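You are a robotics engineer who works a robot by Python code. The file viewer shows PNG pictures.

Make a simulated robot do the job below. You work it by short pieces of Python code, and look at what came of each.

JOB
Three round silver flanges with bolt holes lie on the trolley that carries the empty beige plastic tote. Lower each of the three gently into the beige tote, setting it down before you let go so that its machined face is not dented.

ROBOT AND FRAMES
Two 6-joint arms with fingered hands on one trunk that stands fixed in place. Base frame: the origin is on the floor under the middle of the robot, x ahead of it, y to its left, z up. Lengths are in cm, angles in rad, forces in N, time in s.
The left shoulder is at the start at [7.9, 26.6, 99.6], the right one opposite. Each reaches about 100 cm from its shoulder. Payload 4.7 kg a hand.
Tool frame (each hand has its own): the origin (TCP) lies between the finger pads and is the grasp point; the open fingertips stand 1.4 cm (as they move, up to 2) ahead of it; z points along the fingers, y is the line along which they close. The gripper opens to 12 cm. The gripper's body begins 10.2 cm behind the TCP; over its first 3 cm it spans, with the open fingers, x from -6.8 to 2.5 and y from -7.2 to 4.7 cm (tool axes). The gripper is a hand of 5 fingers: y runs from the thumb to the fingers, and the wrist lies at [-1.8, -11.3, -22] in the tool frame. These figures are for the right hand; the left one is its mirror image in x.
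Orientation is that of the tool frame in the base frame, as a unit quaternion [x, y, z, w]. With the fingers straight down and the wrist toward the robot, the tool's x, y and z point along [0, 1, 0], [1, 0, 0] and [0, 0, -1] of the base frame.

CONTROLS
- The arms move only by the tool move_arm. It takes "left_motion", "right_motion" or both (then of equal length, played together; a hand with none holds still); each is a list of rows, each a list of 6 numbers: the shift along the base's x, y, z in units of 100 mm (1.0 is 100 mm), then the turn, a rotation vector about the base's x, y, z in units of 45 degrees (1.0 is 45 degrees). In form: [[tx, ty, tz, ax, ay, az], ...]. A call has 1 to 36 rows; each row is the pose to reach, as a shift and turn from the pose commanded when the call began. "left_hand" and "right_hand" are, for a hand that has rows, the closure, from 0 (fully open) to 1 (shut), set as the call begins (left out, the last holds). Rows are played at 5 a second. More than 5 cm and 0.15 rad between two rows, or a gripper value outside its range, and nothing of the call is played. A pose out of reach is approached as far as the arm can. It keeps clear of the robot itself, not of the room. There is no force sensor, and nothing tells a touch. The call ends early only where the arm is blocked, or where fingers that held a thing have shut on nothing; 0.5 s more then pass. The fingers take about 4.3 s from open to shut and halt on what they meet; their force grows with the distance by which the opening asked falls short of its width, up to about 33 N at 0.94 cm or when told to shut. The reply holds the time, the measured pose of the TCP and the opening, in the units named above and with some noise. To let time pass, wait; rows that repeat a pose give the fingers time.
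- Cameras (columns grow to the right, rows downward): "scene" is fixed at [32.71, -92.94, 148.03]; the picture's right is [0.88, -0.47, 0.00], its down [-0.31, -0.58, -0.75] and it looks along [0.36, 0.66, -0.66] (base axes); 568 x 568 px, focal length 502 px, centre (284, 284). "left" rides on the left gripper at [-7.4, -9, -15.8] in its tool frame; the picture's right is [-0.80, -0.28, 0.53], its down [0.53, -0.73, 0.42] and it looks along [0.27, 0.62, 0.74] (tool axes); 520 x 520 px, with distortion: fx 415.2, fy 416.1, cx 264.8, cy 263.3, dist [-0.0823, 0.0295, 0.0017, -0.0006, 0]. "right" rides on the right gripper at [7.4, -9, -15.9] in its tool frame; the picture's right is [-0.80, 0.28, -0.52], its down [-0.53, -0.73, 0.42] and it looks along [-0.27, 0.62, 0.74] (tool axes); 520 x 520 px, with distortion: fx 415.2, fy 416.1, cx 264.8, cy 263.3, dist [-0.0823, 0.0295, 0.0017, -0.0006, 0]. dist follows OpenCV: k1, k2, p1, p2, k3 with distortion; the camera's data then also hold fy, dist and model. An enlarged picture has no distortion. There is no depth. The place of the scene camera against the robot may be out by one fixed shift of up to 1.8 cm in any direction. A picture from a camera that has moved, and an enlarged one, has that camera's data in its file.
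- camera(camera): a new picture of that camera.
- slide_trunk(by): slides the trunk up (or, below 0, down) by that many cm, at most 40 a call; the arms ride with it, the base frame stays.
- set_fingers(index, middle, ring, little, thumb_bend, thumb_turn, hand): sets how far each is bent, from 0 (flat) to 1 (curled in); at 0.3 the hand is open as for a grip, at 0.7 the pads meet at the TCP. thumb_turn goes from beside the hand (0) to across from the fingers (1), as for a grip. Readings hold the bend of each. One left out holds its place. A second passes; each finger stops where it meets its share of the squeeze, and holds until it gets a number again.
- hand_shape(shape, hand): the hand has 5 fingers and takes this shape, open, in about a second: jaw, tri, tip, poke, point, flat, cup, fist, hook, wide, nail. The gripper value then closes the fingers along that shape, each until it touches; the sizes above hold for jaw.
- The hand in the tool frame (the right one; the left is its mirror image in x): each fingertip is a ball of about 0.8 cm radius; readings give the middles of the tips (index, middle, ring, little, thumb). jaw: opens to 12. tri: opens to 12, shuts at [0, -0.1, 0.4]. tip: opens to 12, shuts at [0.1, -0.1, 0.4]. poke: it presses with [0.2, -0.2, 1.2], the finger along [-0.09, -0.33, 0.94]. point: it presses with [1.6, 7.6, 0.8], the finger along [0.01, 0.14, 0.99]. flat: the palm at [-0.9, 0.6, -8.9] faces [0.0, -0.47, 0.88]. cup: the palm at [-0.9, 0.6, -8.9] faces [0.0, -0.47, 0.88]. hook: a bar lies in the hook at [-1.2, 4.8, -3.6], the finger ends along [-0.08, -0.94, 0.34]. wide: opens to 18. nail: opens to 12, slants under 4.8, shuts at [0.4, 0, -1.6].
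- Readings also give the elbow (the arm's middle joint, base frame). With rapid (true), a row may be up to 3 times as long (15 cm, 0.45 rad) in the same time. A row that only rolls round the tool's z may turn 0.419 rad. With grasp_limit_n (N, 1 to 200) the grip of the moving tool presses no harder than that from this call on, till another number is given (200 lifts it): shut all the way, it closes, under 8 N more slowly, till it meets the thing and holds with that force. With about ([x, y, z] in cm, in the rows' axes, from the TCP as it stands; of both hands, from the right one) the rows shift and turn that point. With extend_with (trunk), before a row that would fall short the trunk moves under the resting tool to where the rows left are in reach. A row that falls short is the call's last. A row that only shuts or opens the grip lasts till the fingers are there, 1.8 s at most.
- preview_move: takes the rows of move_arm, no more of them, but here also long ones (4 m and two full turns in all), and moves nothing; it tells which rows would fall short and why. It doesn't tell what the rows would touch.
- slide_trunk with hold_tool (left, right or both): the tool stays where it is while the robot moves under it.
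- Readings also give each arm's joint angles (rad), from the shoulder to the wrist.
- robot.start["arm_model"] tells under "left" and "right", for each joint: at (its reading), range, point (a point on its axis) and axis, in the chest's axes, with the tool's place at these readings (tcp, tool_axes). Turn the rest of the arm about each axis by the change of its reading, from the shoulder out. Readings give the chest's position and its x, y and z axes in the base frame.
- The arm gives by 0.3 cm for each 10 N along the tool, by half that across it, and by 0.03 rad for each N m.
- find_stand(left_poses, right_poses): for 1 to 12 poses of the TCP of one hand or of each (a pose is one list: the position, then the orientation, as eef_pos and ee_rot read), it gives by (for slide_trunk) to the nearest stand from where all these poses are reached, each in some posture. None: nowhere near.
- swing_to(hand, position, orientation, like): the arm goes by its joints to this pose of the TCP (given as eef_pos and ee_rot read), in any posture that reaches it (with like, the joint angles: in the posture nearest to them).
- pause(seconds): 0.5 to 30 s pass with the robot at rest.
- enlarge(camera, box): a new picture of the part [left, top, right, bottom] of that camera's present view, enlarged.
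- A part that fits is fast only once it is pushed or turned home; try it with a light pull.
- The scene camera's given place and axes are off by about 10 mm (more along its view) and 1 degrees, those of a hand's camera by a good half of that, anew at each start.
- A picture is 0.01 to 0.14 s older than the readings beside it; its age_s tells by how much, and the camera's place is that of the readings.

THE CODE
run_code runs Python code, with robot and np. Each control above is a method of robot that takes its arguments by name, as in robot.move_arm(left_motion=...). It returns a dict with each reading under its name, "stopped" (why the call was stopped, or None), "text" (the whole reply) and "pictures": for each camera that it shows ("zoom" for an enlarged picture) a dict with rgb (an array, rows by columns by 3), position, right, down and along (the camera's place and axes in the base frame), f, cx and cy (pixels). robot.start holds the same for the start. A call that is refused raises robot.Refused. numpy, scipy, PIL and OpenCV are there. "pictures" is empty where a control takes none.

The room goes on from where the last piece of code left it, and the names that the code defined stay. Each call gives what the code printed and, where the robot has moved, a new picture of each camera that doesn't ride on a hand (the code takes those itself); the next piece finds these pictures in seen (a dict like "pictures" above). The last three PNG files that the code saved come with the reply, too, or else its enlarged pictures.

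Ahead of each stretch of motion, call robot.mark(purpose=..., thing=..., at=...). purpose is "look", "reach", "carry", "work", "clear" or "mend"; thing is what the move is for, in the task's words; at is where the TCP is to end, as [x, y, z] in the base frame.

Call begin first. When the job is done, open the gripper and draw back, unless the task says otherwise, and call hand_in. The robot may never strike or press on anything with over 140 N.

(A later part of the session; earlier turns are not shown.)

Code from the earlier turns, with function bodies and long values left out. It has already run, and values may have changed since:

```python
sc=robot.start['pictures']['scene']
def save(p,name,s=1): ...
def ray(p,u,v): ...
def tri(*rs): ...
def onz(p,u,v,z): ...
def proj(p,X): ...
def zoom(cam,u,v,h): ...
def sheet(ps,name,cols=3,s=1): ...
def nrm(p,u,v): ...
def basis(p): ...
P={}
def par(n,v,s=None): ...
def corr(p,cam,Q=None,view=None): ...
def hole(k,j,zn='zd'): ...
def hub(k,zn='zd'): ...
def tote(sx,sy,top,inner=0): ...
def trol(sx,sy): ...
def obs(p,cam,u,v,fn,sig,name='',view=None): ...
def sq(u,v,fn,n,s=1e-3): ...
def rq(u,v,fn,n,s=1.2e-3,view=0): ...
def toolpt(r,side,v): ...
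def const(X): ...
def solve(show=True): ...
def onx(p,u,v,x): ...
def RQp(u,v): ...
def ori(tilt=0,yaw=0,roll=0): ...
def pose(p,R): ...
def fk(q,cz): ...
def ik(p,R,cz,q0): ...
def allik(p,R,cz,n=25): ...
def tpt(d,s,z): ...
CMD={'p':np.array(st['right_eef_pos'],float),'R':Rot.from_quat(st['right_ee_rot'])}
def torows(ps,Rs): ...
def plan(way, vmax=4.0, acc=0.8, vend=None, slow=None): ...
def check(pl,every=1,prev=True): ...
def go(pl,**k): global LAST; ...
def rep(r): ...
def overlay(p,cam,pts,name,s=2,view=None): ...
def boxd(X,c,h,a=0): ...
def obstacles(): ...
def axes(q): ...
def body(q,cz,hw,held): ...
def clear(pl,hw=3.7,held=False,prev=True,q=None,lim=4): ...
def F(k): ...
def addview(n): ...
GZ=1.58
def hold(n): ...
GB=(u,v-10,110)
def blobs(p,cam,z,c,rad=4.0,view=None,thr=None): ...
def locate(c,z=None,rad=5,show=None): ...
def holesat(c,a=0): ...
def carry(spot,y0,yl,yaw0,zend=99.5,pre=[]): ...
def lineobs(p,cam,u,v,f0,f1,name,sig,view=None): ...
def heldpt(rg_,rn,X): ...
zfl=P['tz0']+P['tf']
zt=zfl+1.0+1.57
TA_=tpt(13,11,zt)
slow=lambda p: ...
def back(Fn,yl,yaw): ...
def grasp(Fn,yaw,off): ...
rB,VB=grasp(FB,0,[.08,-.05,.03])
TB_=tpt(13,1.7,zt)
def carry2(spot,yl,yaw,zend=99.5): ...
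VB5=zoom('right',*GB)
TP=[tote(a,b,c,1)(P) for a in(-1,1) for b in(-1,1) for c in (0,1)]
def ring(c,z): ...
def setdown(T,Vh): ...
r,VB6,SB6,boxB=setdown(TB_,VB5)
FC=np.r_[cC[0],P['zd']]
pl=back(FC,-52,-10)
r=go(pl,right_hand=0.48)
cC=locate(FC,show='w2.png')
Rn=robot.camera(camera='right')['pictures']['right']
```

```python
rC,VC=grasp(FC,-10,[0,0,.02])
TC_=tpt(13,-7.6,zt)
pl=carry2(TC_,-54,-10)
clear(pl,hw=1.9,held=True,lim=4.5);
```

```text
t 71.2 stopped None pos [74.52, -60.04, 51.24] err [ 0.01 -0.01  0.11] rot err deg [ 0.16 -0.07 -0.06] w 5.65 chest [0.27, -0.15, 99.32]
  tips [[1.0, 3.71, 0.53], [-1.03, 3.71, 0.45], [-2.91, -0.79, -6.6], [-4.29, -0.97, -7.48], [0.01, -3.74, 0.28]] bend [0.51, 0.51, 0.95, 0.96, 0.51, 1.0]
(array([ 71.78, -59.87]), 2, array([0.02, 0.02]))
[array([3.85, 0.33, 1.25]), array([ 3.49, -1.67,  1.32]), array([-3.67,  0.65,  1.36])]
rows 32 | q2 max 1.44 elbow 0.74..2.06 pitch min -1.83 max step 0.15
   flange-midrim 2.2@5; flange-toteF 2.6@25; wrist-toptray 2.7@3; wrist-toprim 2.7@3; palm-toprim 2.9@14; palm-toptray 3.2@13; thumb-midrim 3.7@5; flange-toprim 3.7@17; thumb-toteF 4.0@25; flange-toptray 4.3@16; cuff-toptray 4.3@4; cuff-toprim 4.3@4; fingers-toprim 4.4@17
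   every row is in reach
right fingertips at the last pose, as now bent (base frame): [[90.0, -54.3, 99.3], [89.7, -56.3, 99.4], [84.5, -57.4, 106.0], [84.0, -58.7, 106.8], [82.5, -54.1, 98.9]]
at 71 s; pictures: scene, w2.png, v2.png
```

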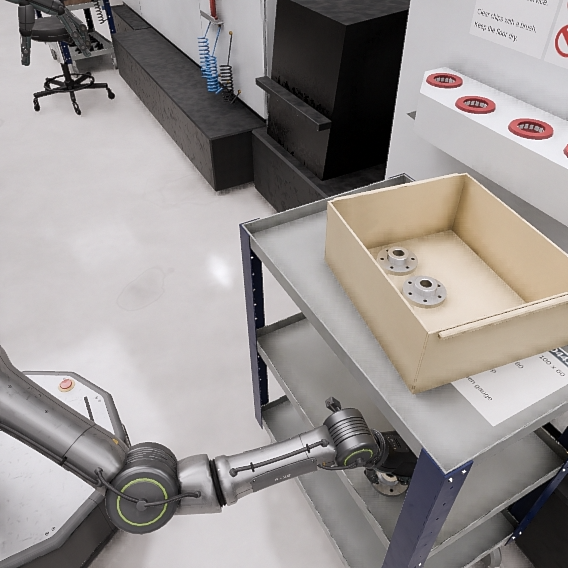

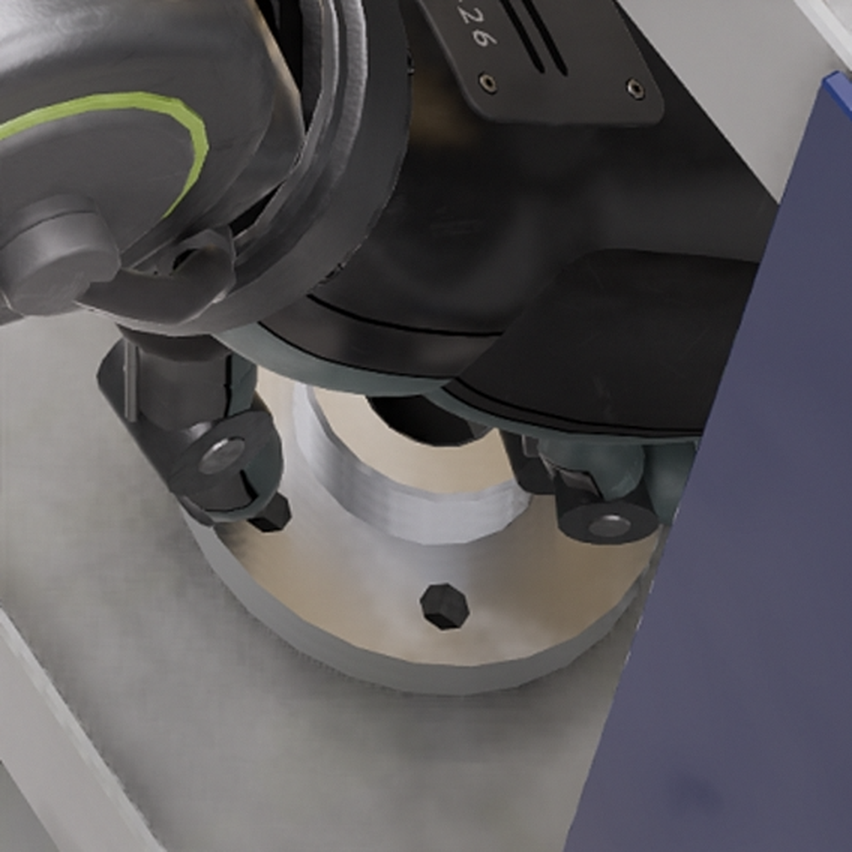

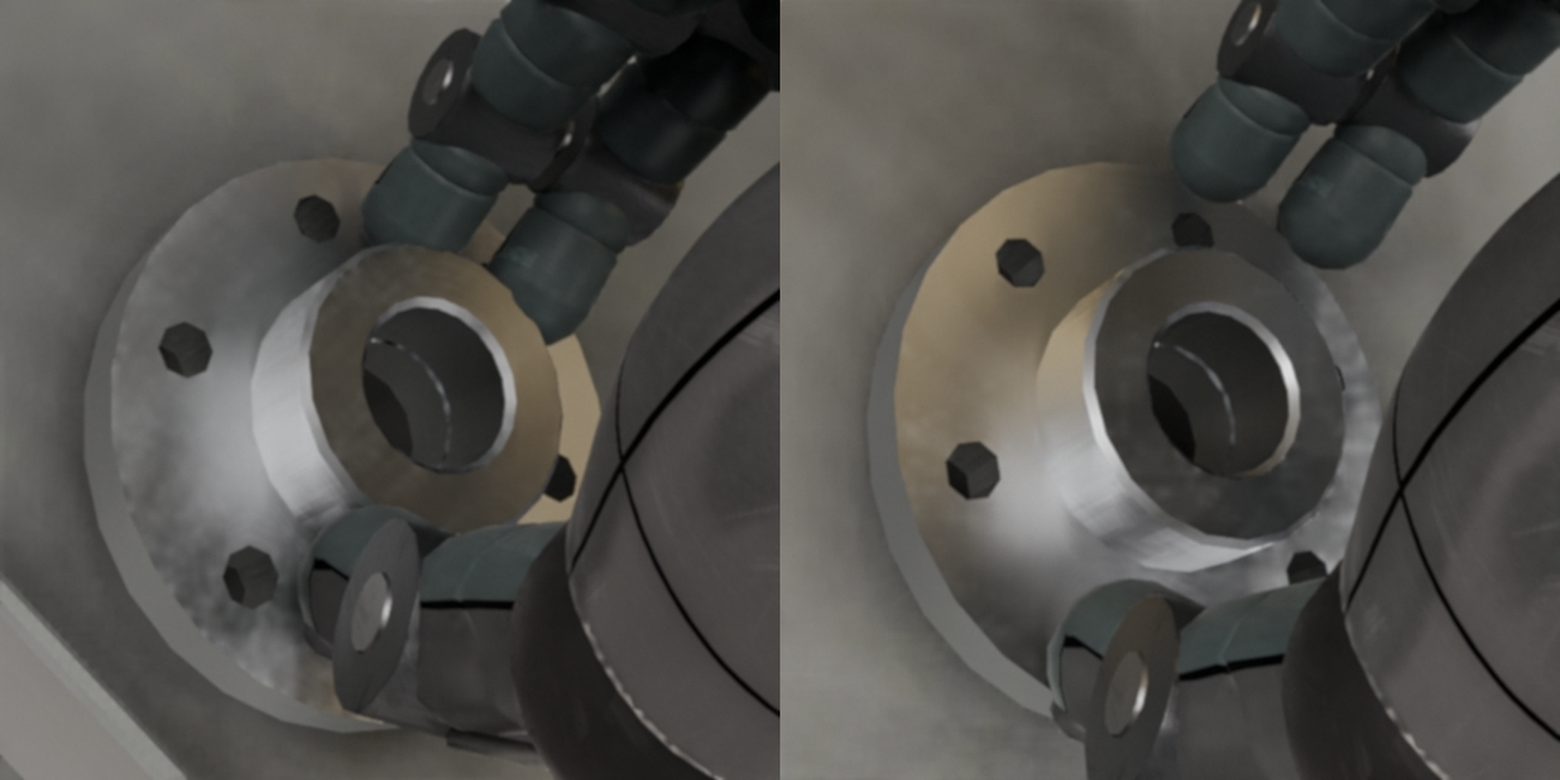

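```python
rC=r=go(hold(1),right_hand=1.0,grasp_limit_n=20)
print([toolpt(r,'right',r['right_fingertips'][i])-FC for i in (0,1,4)])
VC=zoom('right',*GB);sheet([VB,VC],'v2.png',2,1.5)
pl=carry2(TC_,-54,-10)
clear(pl,hw=1.9,held=True,lim=4.5);
```

```text
t 73.2 stopped None pos [74.51, -60.05, 51.21] err [-0.   -0.02  0.08] rot err deg [ 0.15 -0.23 -0.06] w 3.21 chest [0.27, -0.15, 99.32]
  tips [[1.14, 2.4, 0.43], [-1.01, 2.29, 0.35], [-2.8, -0.85, -7.37], [-4.23, -0.98, -8.12], [-0.04, -2.69, 0.33]] bend [0.6, 0.61, 1.0, 1.0, 0.57, 1.0]
[array([2.57, 0.68, 1.3 ]), array([ 2.08, -1.42,  1.37]), array([-2.65,  0.41,  1.29])]
rows 32 | q2 max 1.44 elbow 0.74..2.06 pitch min -1.83 max step 0.15
   flange-midrim 2.2@5; flange-toteF 2.6@25; wrist-toptray 2.7@3; wrist-toprim 2.7@3; palm-toprim 2.9@14; palm-toptray 3.2@13; thumb-midrim 3.7@5; flange-toprim 3.7@17; thumb-toteF 4.0@25; flange-toptray 4.3@16; cuff-toptray 4.3@4; cuff-toprim 4.3@4; fingers-toprim 4.4@17
   every row is in reach
right fingertips at the last pose, as now bent (base frame): [[88.7, -54.0, 99.2], [88.3, -56.1, 99.3], [84.4, -57.4, 106.8], [84.0, -58.7, 107.5], [83.5, -54.3, 99.0]]
at 73 s; pictures: scene, v2.png
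```

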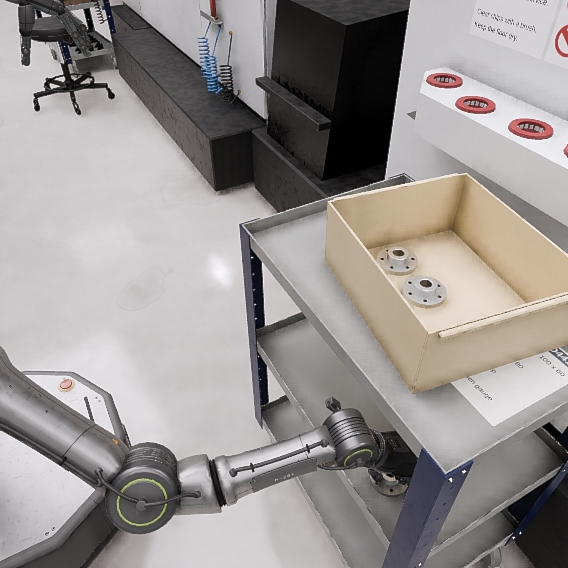

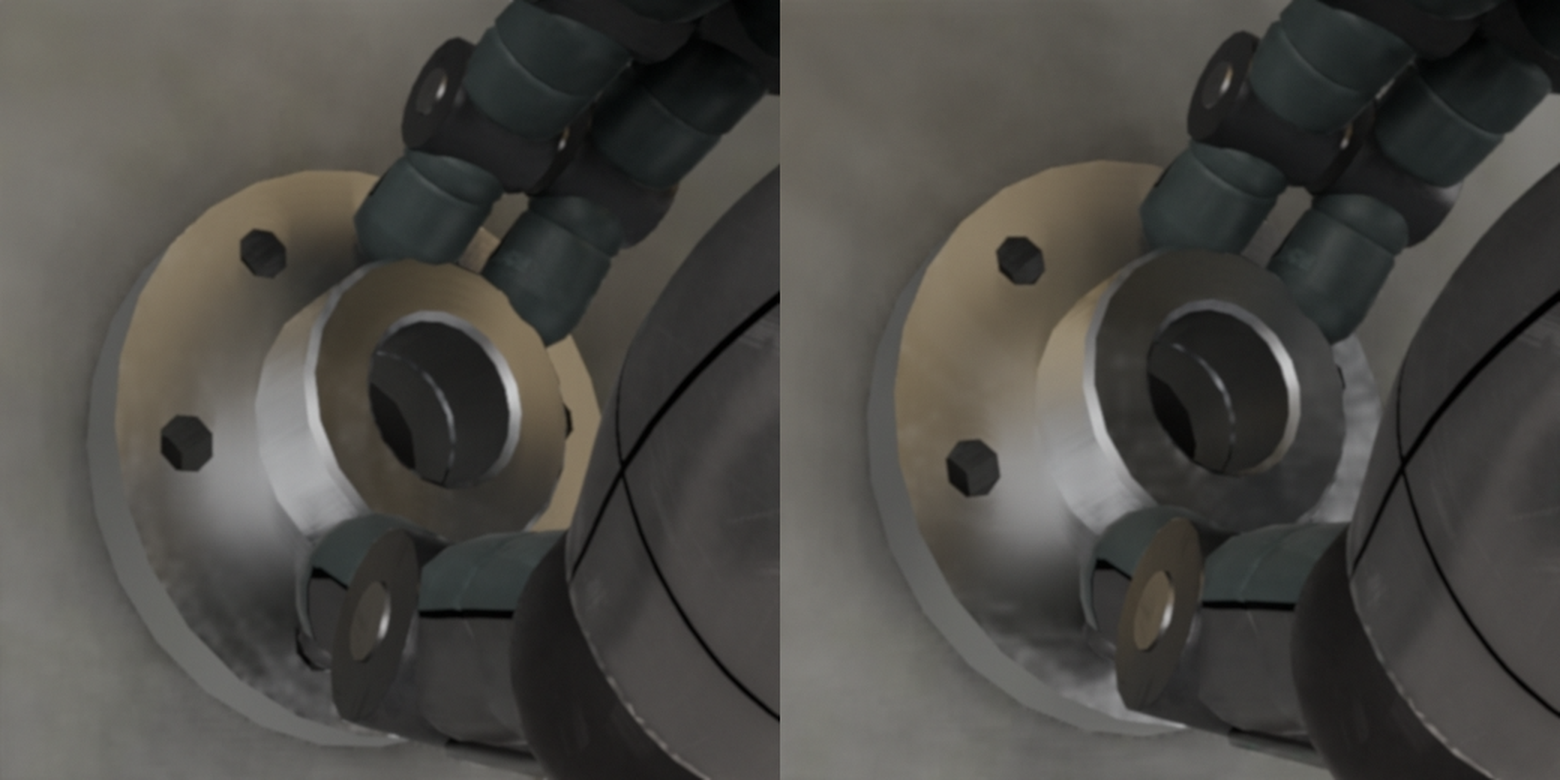

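```python
robot.mark(purpose='carry',thing='third flange into the beige tote',at=TC_.round(1).tolist())
r=go(pl)
VC5=zoom('right',*GB);sheet([VC,VC5],'v2.png',2,1.5)
overlay(zoom('scene',445,250,122),'scene',TP+ring(TA_,zfl+1)+ring(TB_,zfl+1)+ring(TC_,zfl+1),'w2.png');
pl=plan([(TC_+[0,0,5],ori(1,-9),3),(TC_+[0,0,-.25],ori(1,-9),0)],vmax=2.0,acc=.5,slow=slow)
clear(pl,hw=1.9,held=True,lim=5);
```

```text
t 80.6 stopped None pos [86.23, -54.67, 99.45] err [ 0.07  0.02 -0.05] rot err deg [-0.11 -0.14  0.15] w 3.2 chest [0.33, -0.05, 99.43]
  tips [[1.14, 2.4, 0.43], [-1.01, 2.29, 0.35], [-2.99, -0.47, -7.84], [-4.44, -0.57, -8.39], [-0.04, -2.69, 0.33]] bend [0.59, 0.6, 1.0, 1.0, 0.57, 1.0]
rows 18 | q2 max 0.80 elbow 0.75..0.85 pitch min -1.52 max step 0.03
   flange-toptray -0.5@17; thumb-toptray 0.7@17; fingers-toptray 0.7@17; palm-toteR 2.6@10; cuff-toteF 3.3@17; camera-toteF 3.4@17; cuff-toteR 4.2@17; forearm-toteF 4.4@17; palm-toteF 4.6@11
   every row is in reach
right fingertips at the last pose, as now bent (base frame): [[88.7, -54.0, 84.3], [88.3, -56.1, 84.4], [85.1, -57.6, 92.6], [84.6, -58.9, 93.2], [83.5, -54.3, 84.5]]
at 81 s; pictures: scene, v2.png, w2.png
```

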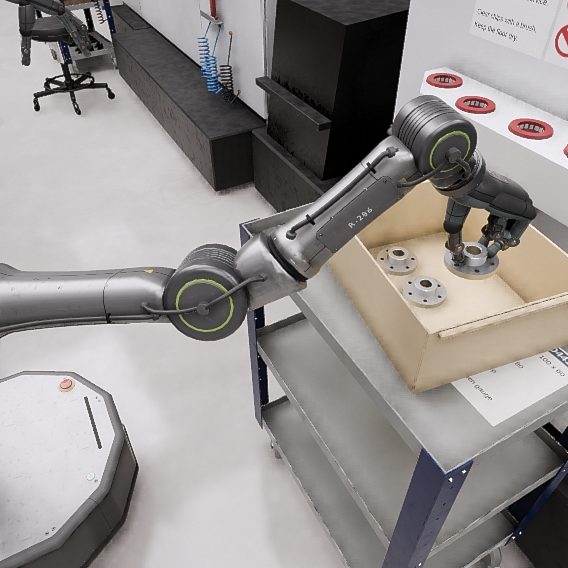

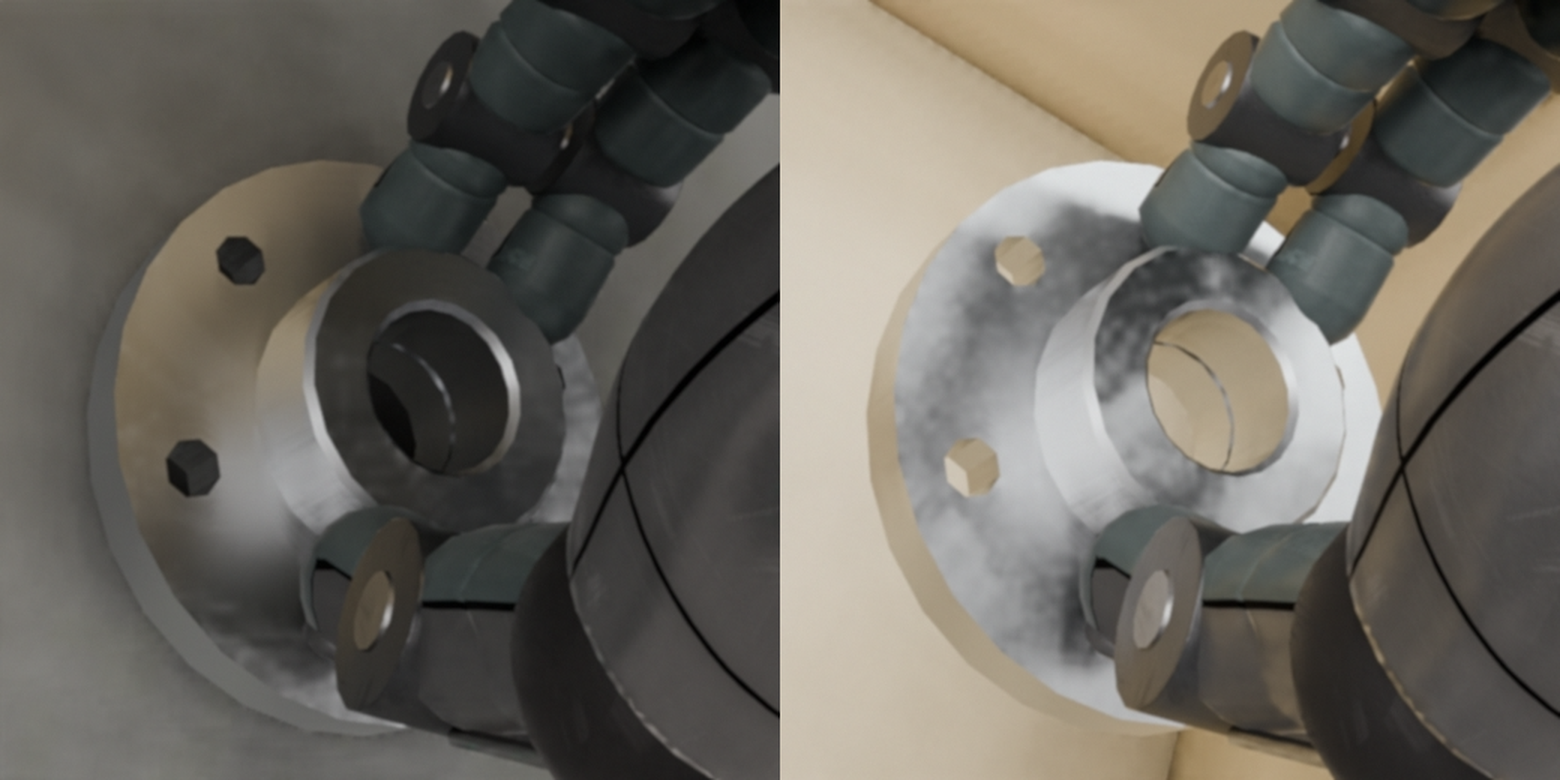

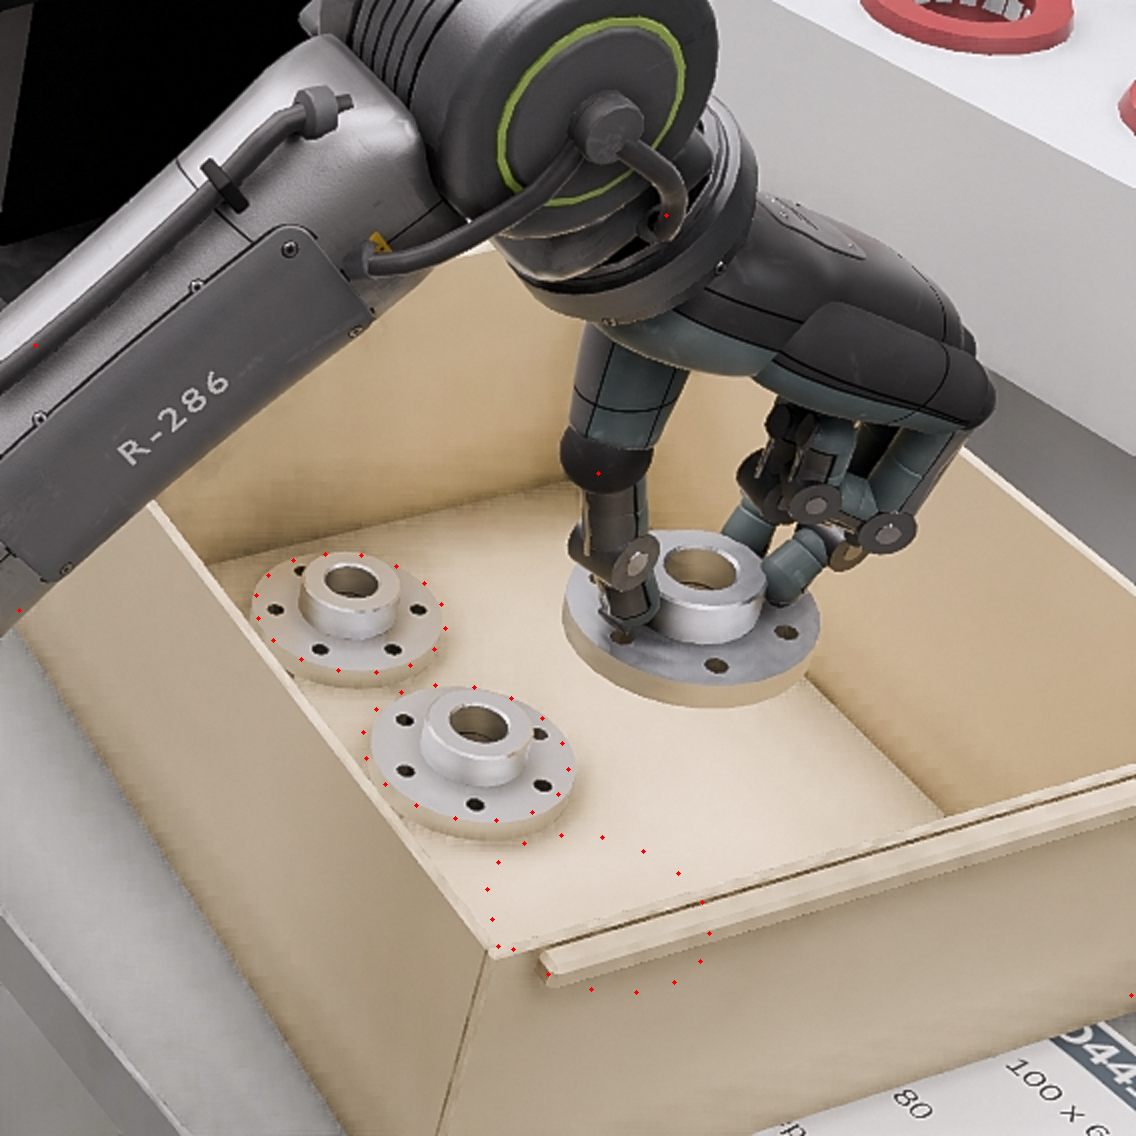

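```python
TC_=tpt(13,-7.75,zt+.02)
r,VC6,SC6,boxC=setdown(TC_,VC5)
save(robot.camera(camera='right')['pictures']['right'],'r.png',1.6)
```

```text
rows 18 | q2 max 0.80 elbow 0.75..0.85 pitch min -1.52 max step 0.03
   flange-toptray -0.5@17; thumb-toptray 0.7@17; fingers-toptray 0.7@17; palm-toteR 2.5@10; cuff-toteF 3.3@17; camera-toteF 3.4@17
t 84.4 stopped None pos [86.22, -54.88, 85.02] err [ 0.08 -0.04  0.2 ] rot err deg [ 0.13 -0.39  0.08] w 3.2 chest [0.3, -0.04, 99.44]
  tips [[1.14, 2.4, 0.43], [-1.01, 2.29, 0.35], [-2.99, -0.47, -7.84], [-4.44, -0.57, -8.39], [-0.04, -2.69, 0.33]] bend [0.6, 0.61, 1.0, 1.0, 0.57, 1.0]
at 84 s; pictures: scene, v2.png, w2.png, r.png
```

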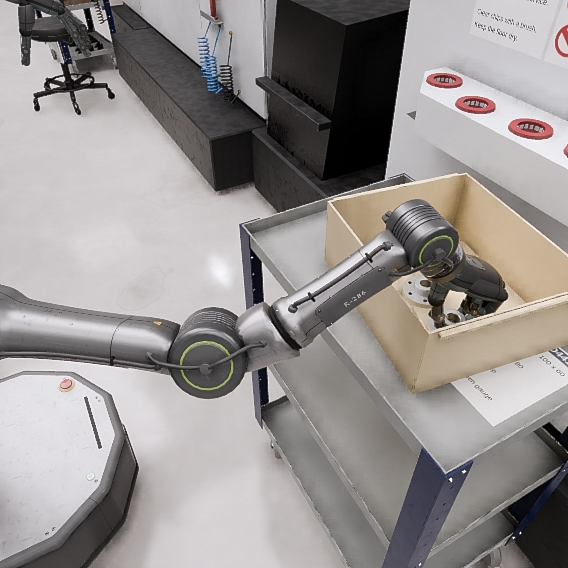

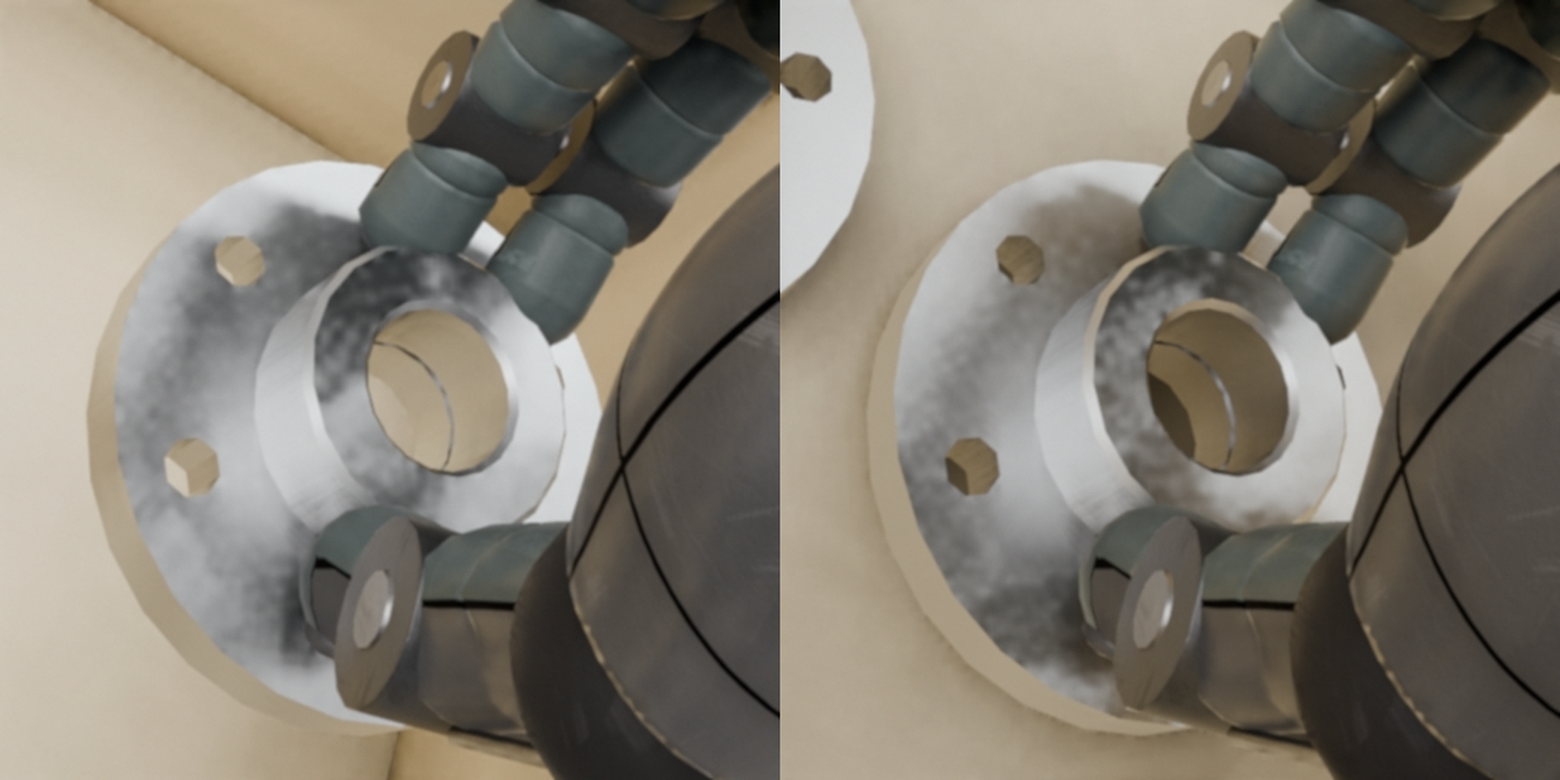

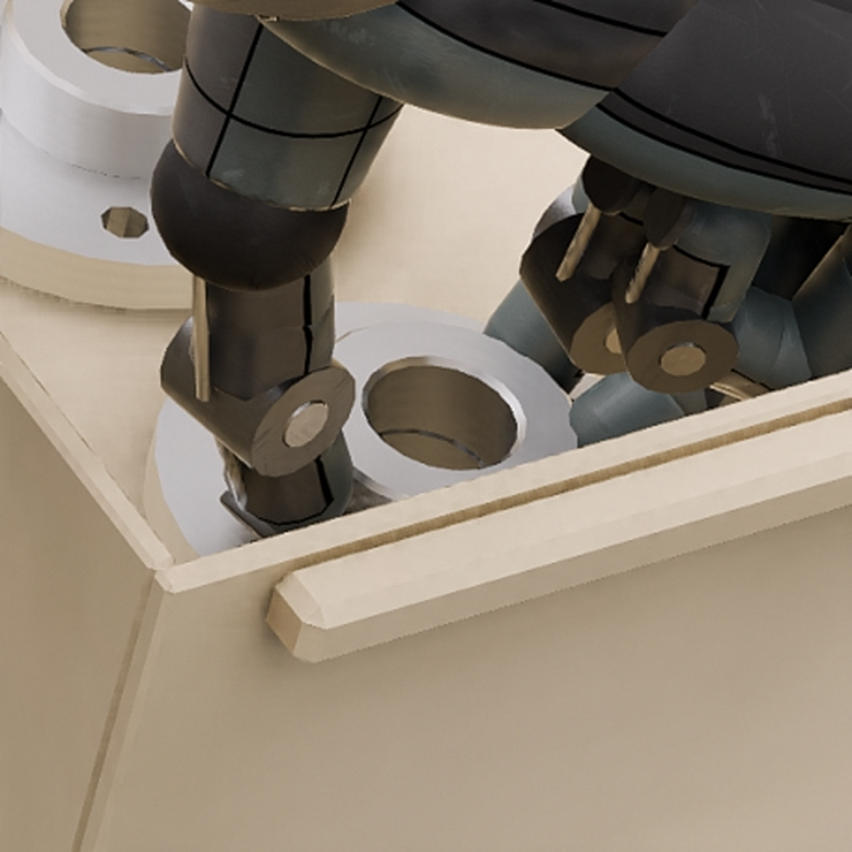

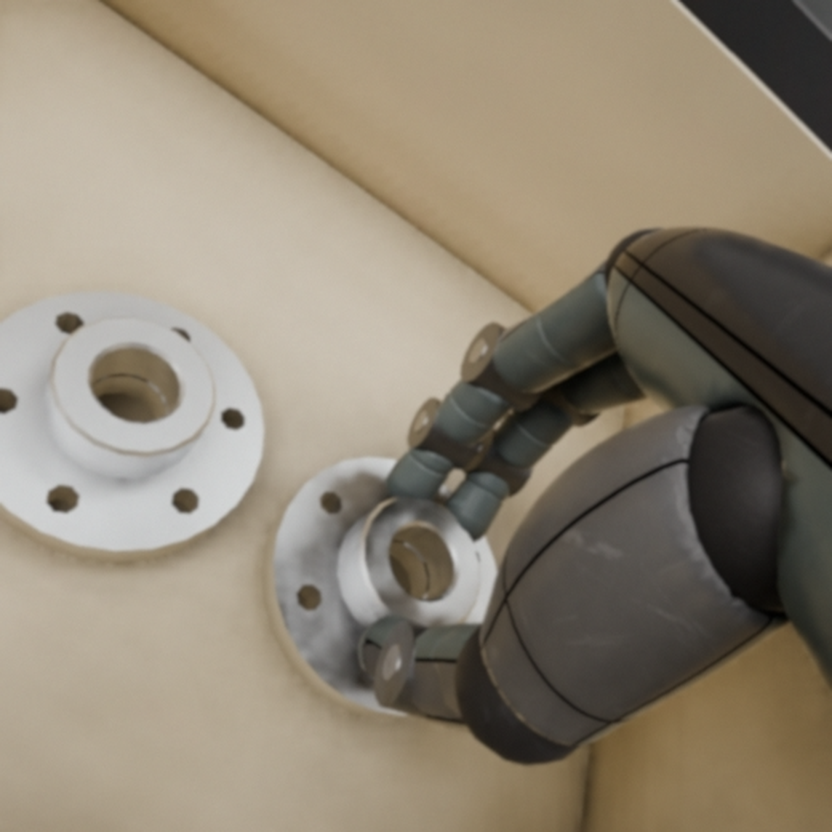

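```python
end=np.array([60,-54,107.])
robot.mark(purpose='clear',thing='third flange',at=end.tolist())
r=go(hold(1),right_hand=0.5)
sheet([SC6,zoom('scene',*boxC)],'w2.png',2,1.2)
pl=plan([(np.r_[CMD['p'][:2],103],ori(4,-9),6),(end,ori(6,0),0)],vmax=4.0,acc=.7)
clear(pl,hw=6,lim=4,prev=False)
pv=robot.preview_move(right_motion=torows(*pl));print(pv['text'])
if r['right_width']>5.5 and 'every row is in reach' in pv['text']:
    r=go(pl,right_hand=0.0)
    overlay(zoom('scene',445,280,122),'scene',TP,'s.png')
    save(robot.camera(camera='right')['pictures']['right'],'r.png',1.8)
```

```text
t 86.2 stopped None pos [86.13, -54.81, 84.88] err [-0.01  0.03  0.06] rot err deg [ 0.15 -0.07  0.08] w 6.04 chest [0.31, -0.05, 99.43]
  tips [[1.05, 3.83, 0.49], [-1.0, 3.8, 0.52], [-3.0, -0.85, -6.59], [-4.3, -0.99, -7.53], [0.02, -3.97, 0.4]] bend [0.5, 0.5, 0.95, 0.97, 0.49, 1.0]
rows 17 | q2 max 1.36 elbow 0.76..1.71 pitch min -1.86 max step 0.19
   thumb-toptray 0.9@0; fingers-toptray 1.1@0; palm-toteR 2.5@0; cuff-toteF 3.5@0; thumb-toteF 3.6@4; camera-toteF 3.7@0
every row is in reach
right fingertips at the last pose, as now bent (base frame): [[63.8, -53.0, 106.9], [63.9, -55.0, 106.9], [58.5, -57.0, 113.5], [58.2, -58.3, 114.2], [56.0, -54.0, 106.3]]
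t 90.6 stopped None pos [59.87, -54.06, 106.77] err [-0.13 -0.06 -0.23] rot err deg [ 0.16 -0.    0.01] w 11.4 chest [0.28, -0.09, 99.36]
  tips [[0.97, 6.79, 0.31], [-0.99, 6.81, 0.54], [-3.0, -0.85, -6.59], [-4.35, -0.98, -7.35], [-0.06, -6.98, 0.17]] bend [0.3, 0.3, 0.95, 0.96, 0.33, 0.97]
at 91 s; pictures: scene, w2.png, s.png, r.png
```

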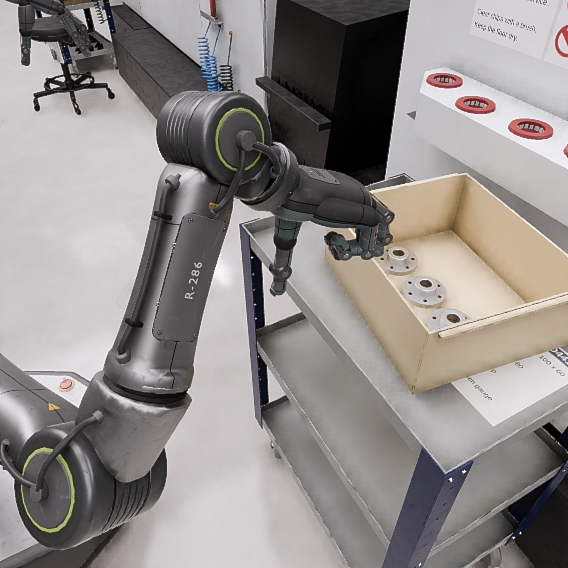

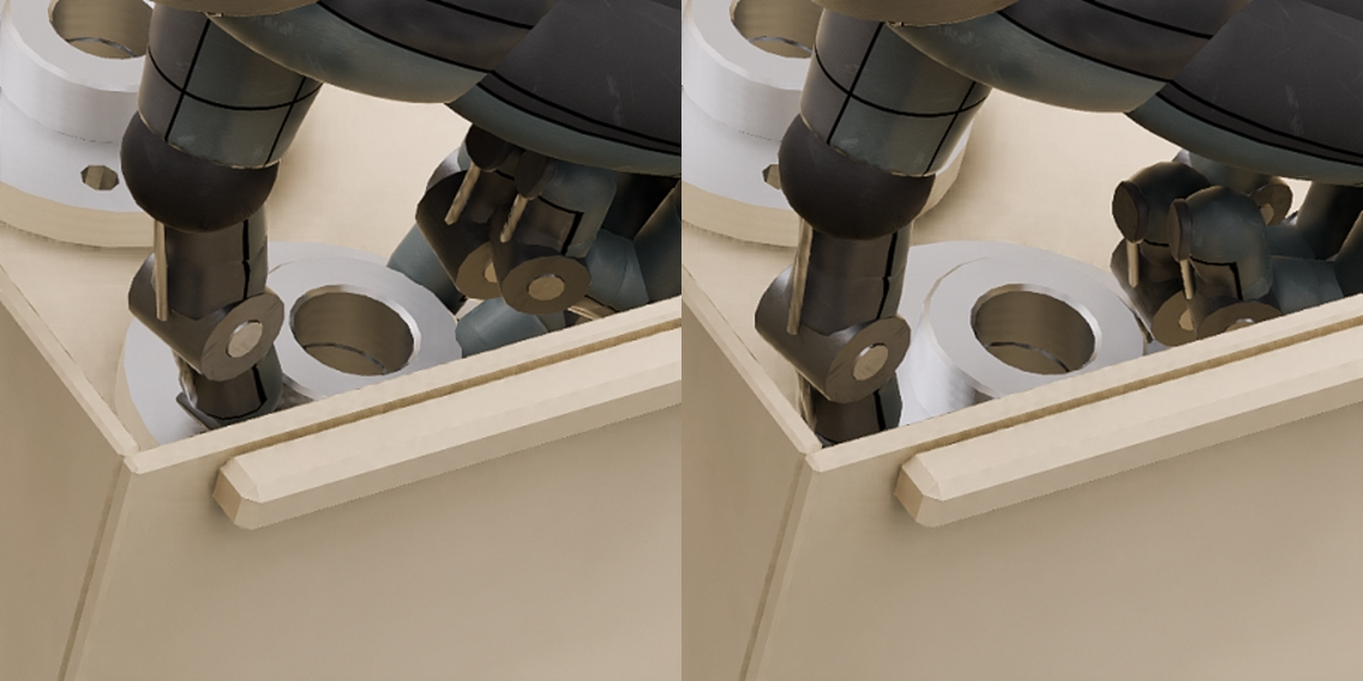

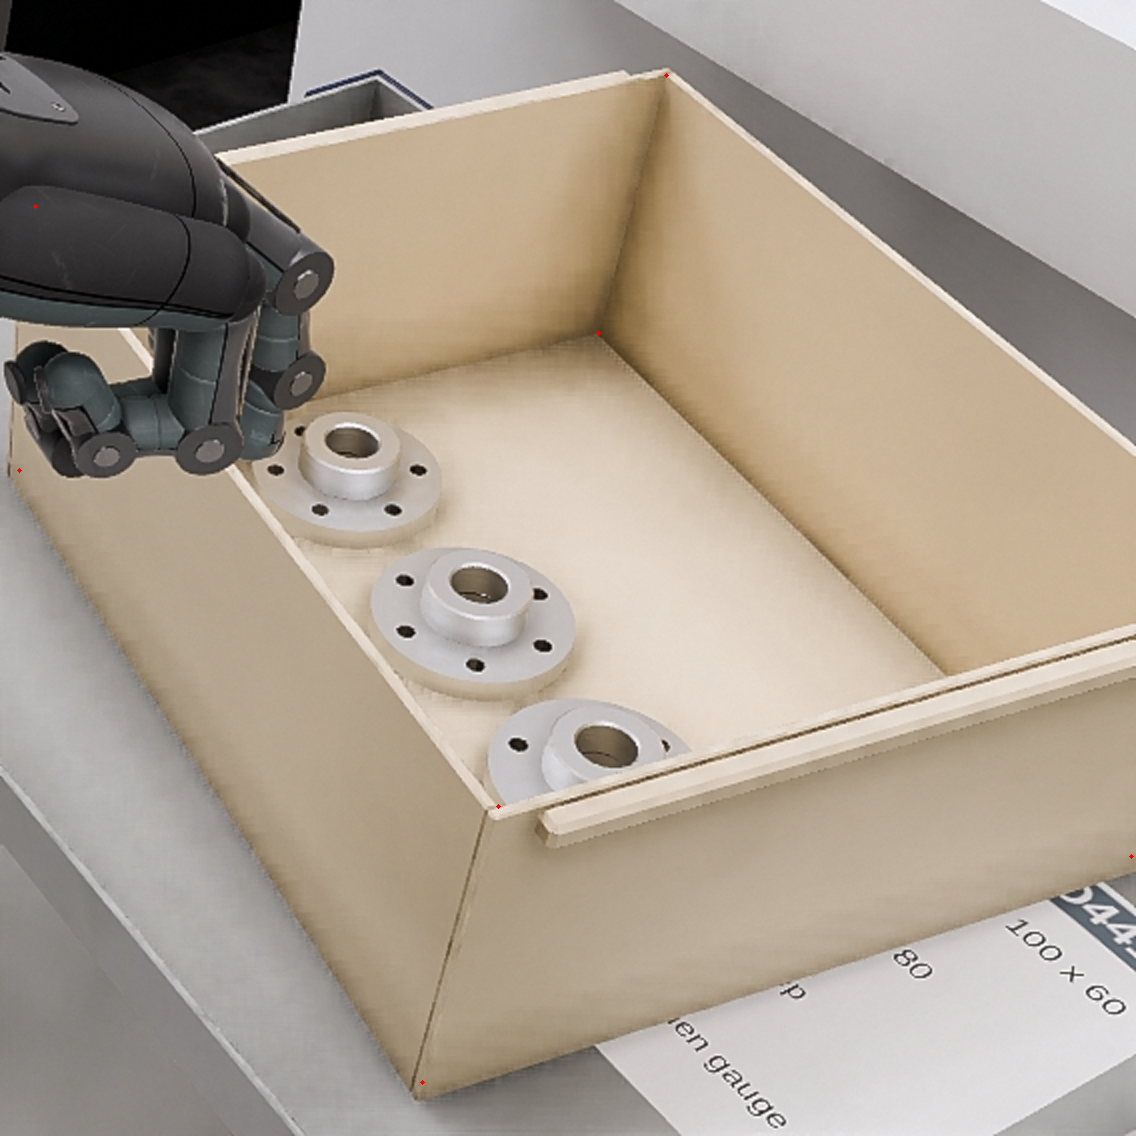

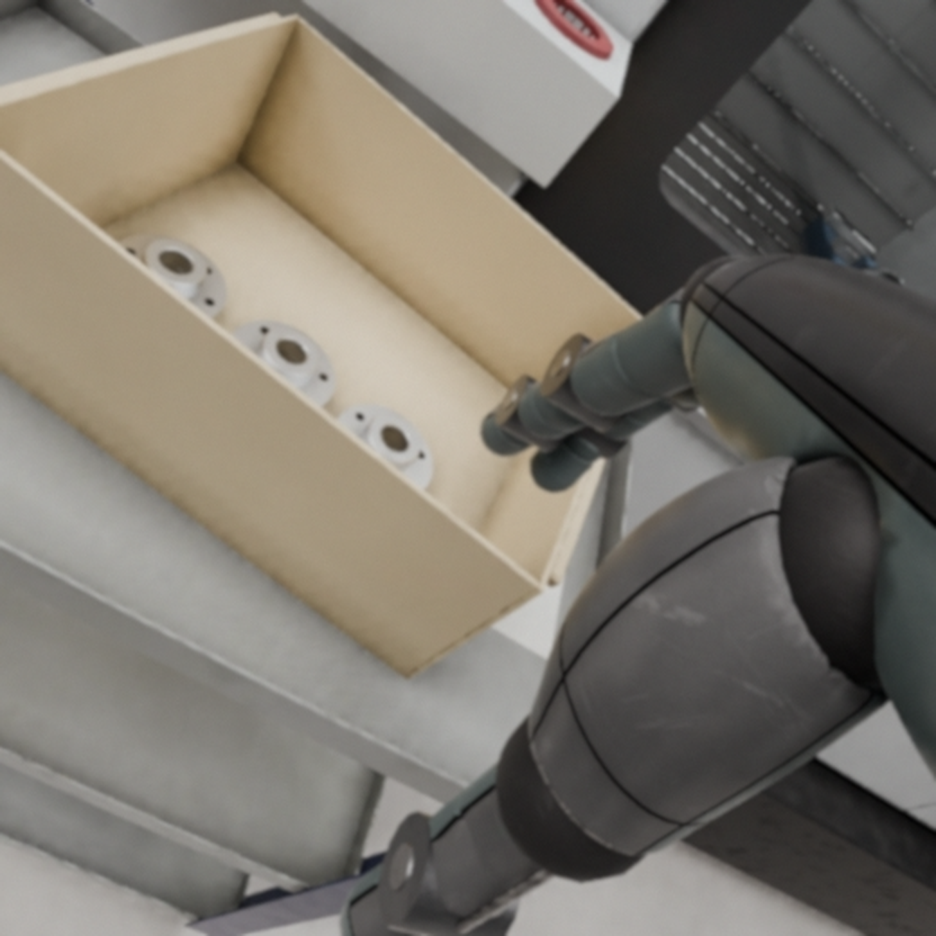

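Request:
hand_in()

```text
Handed in.
```

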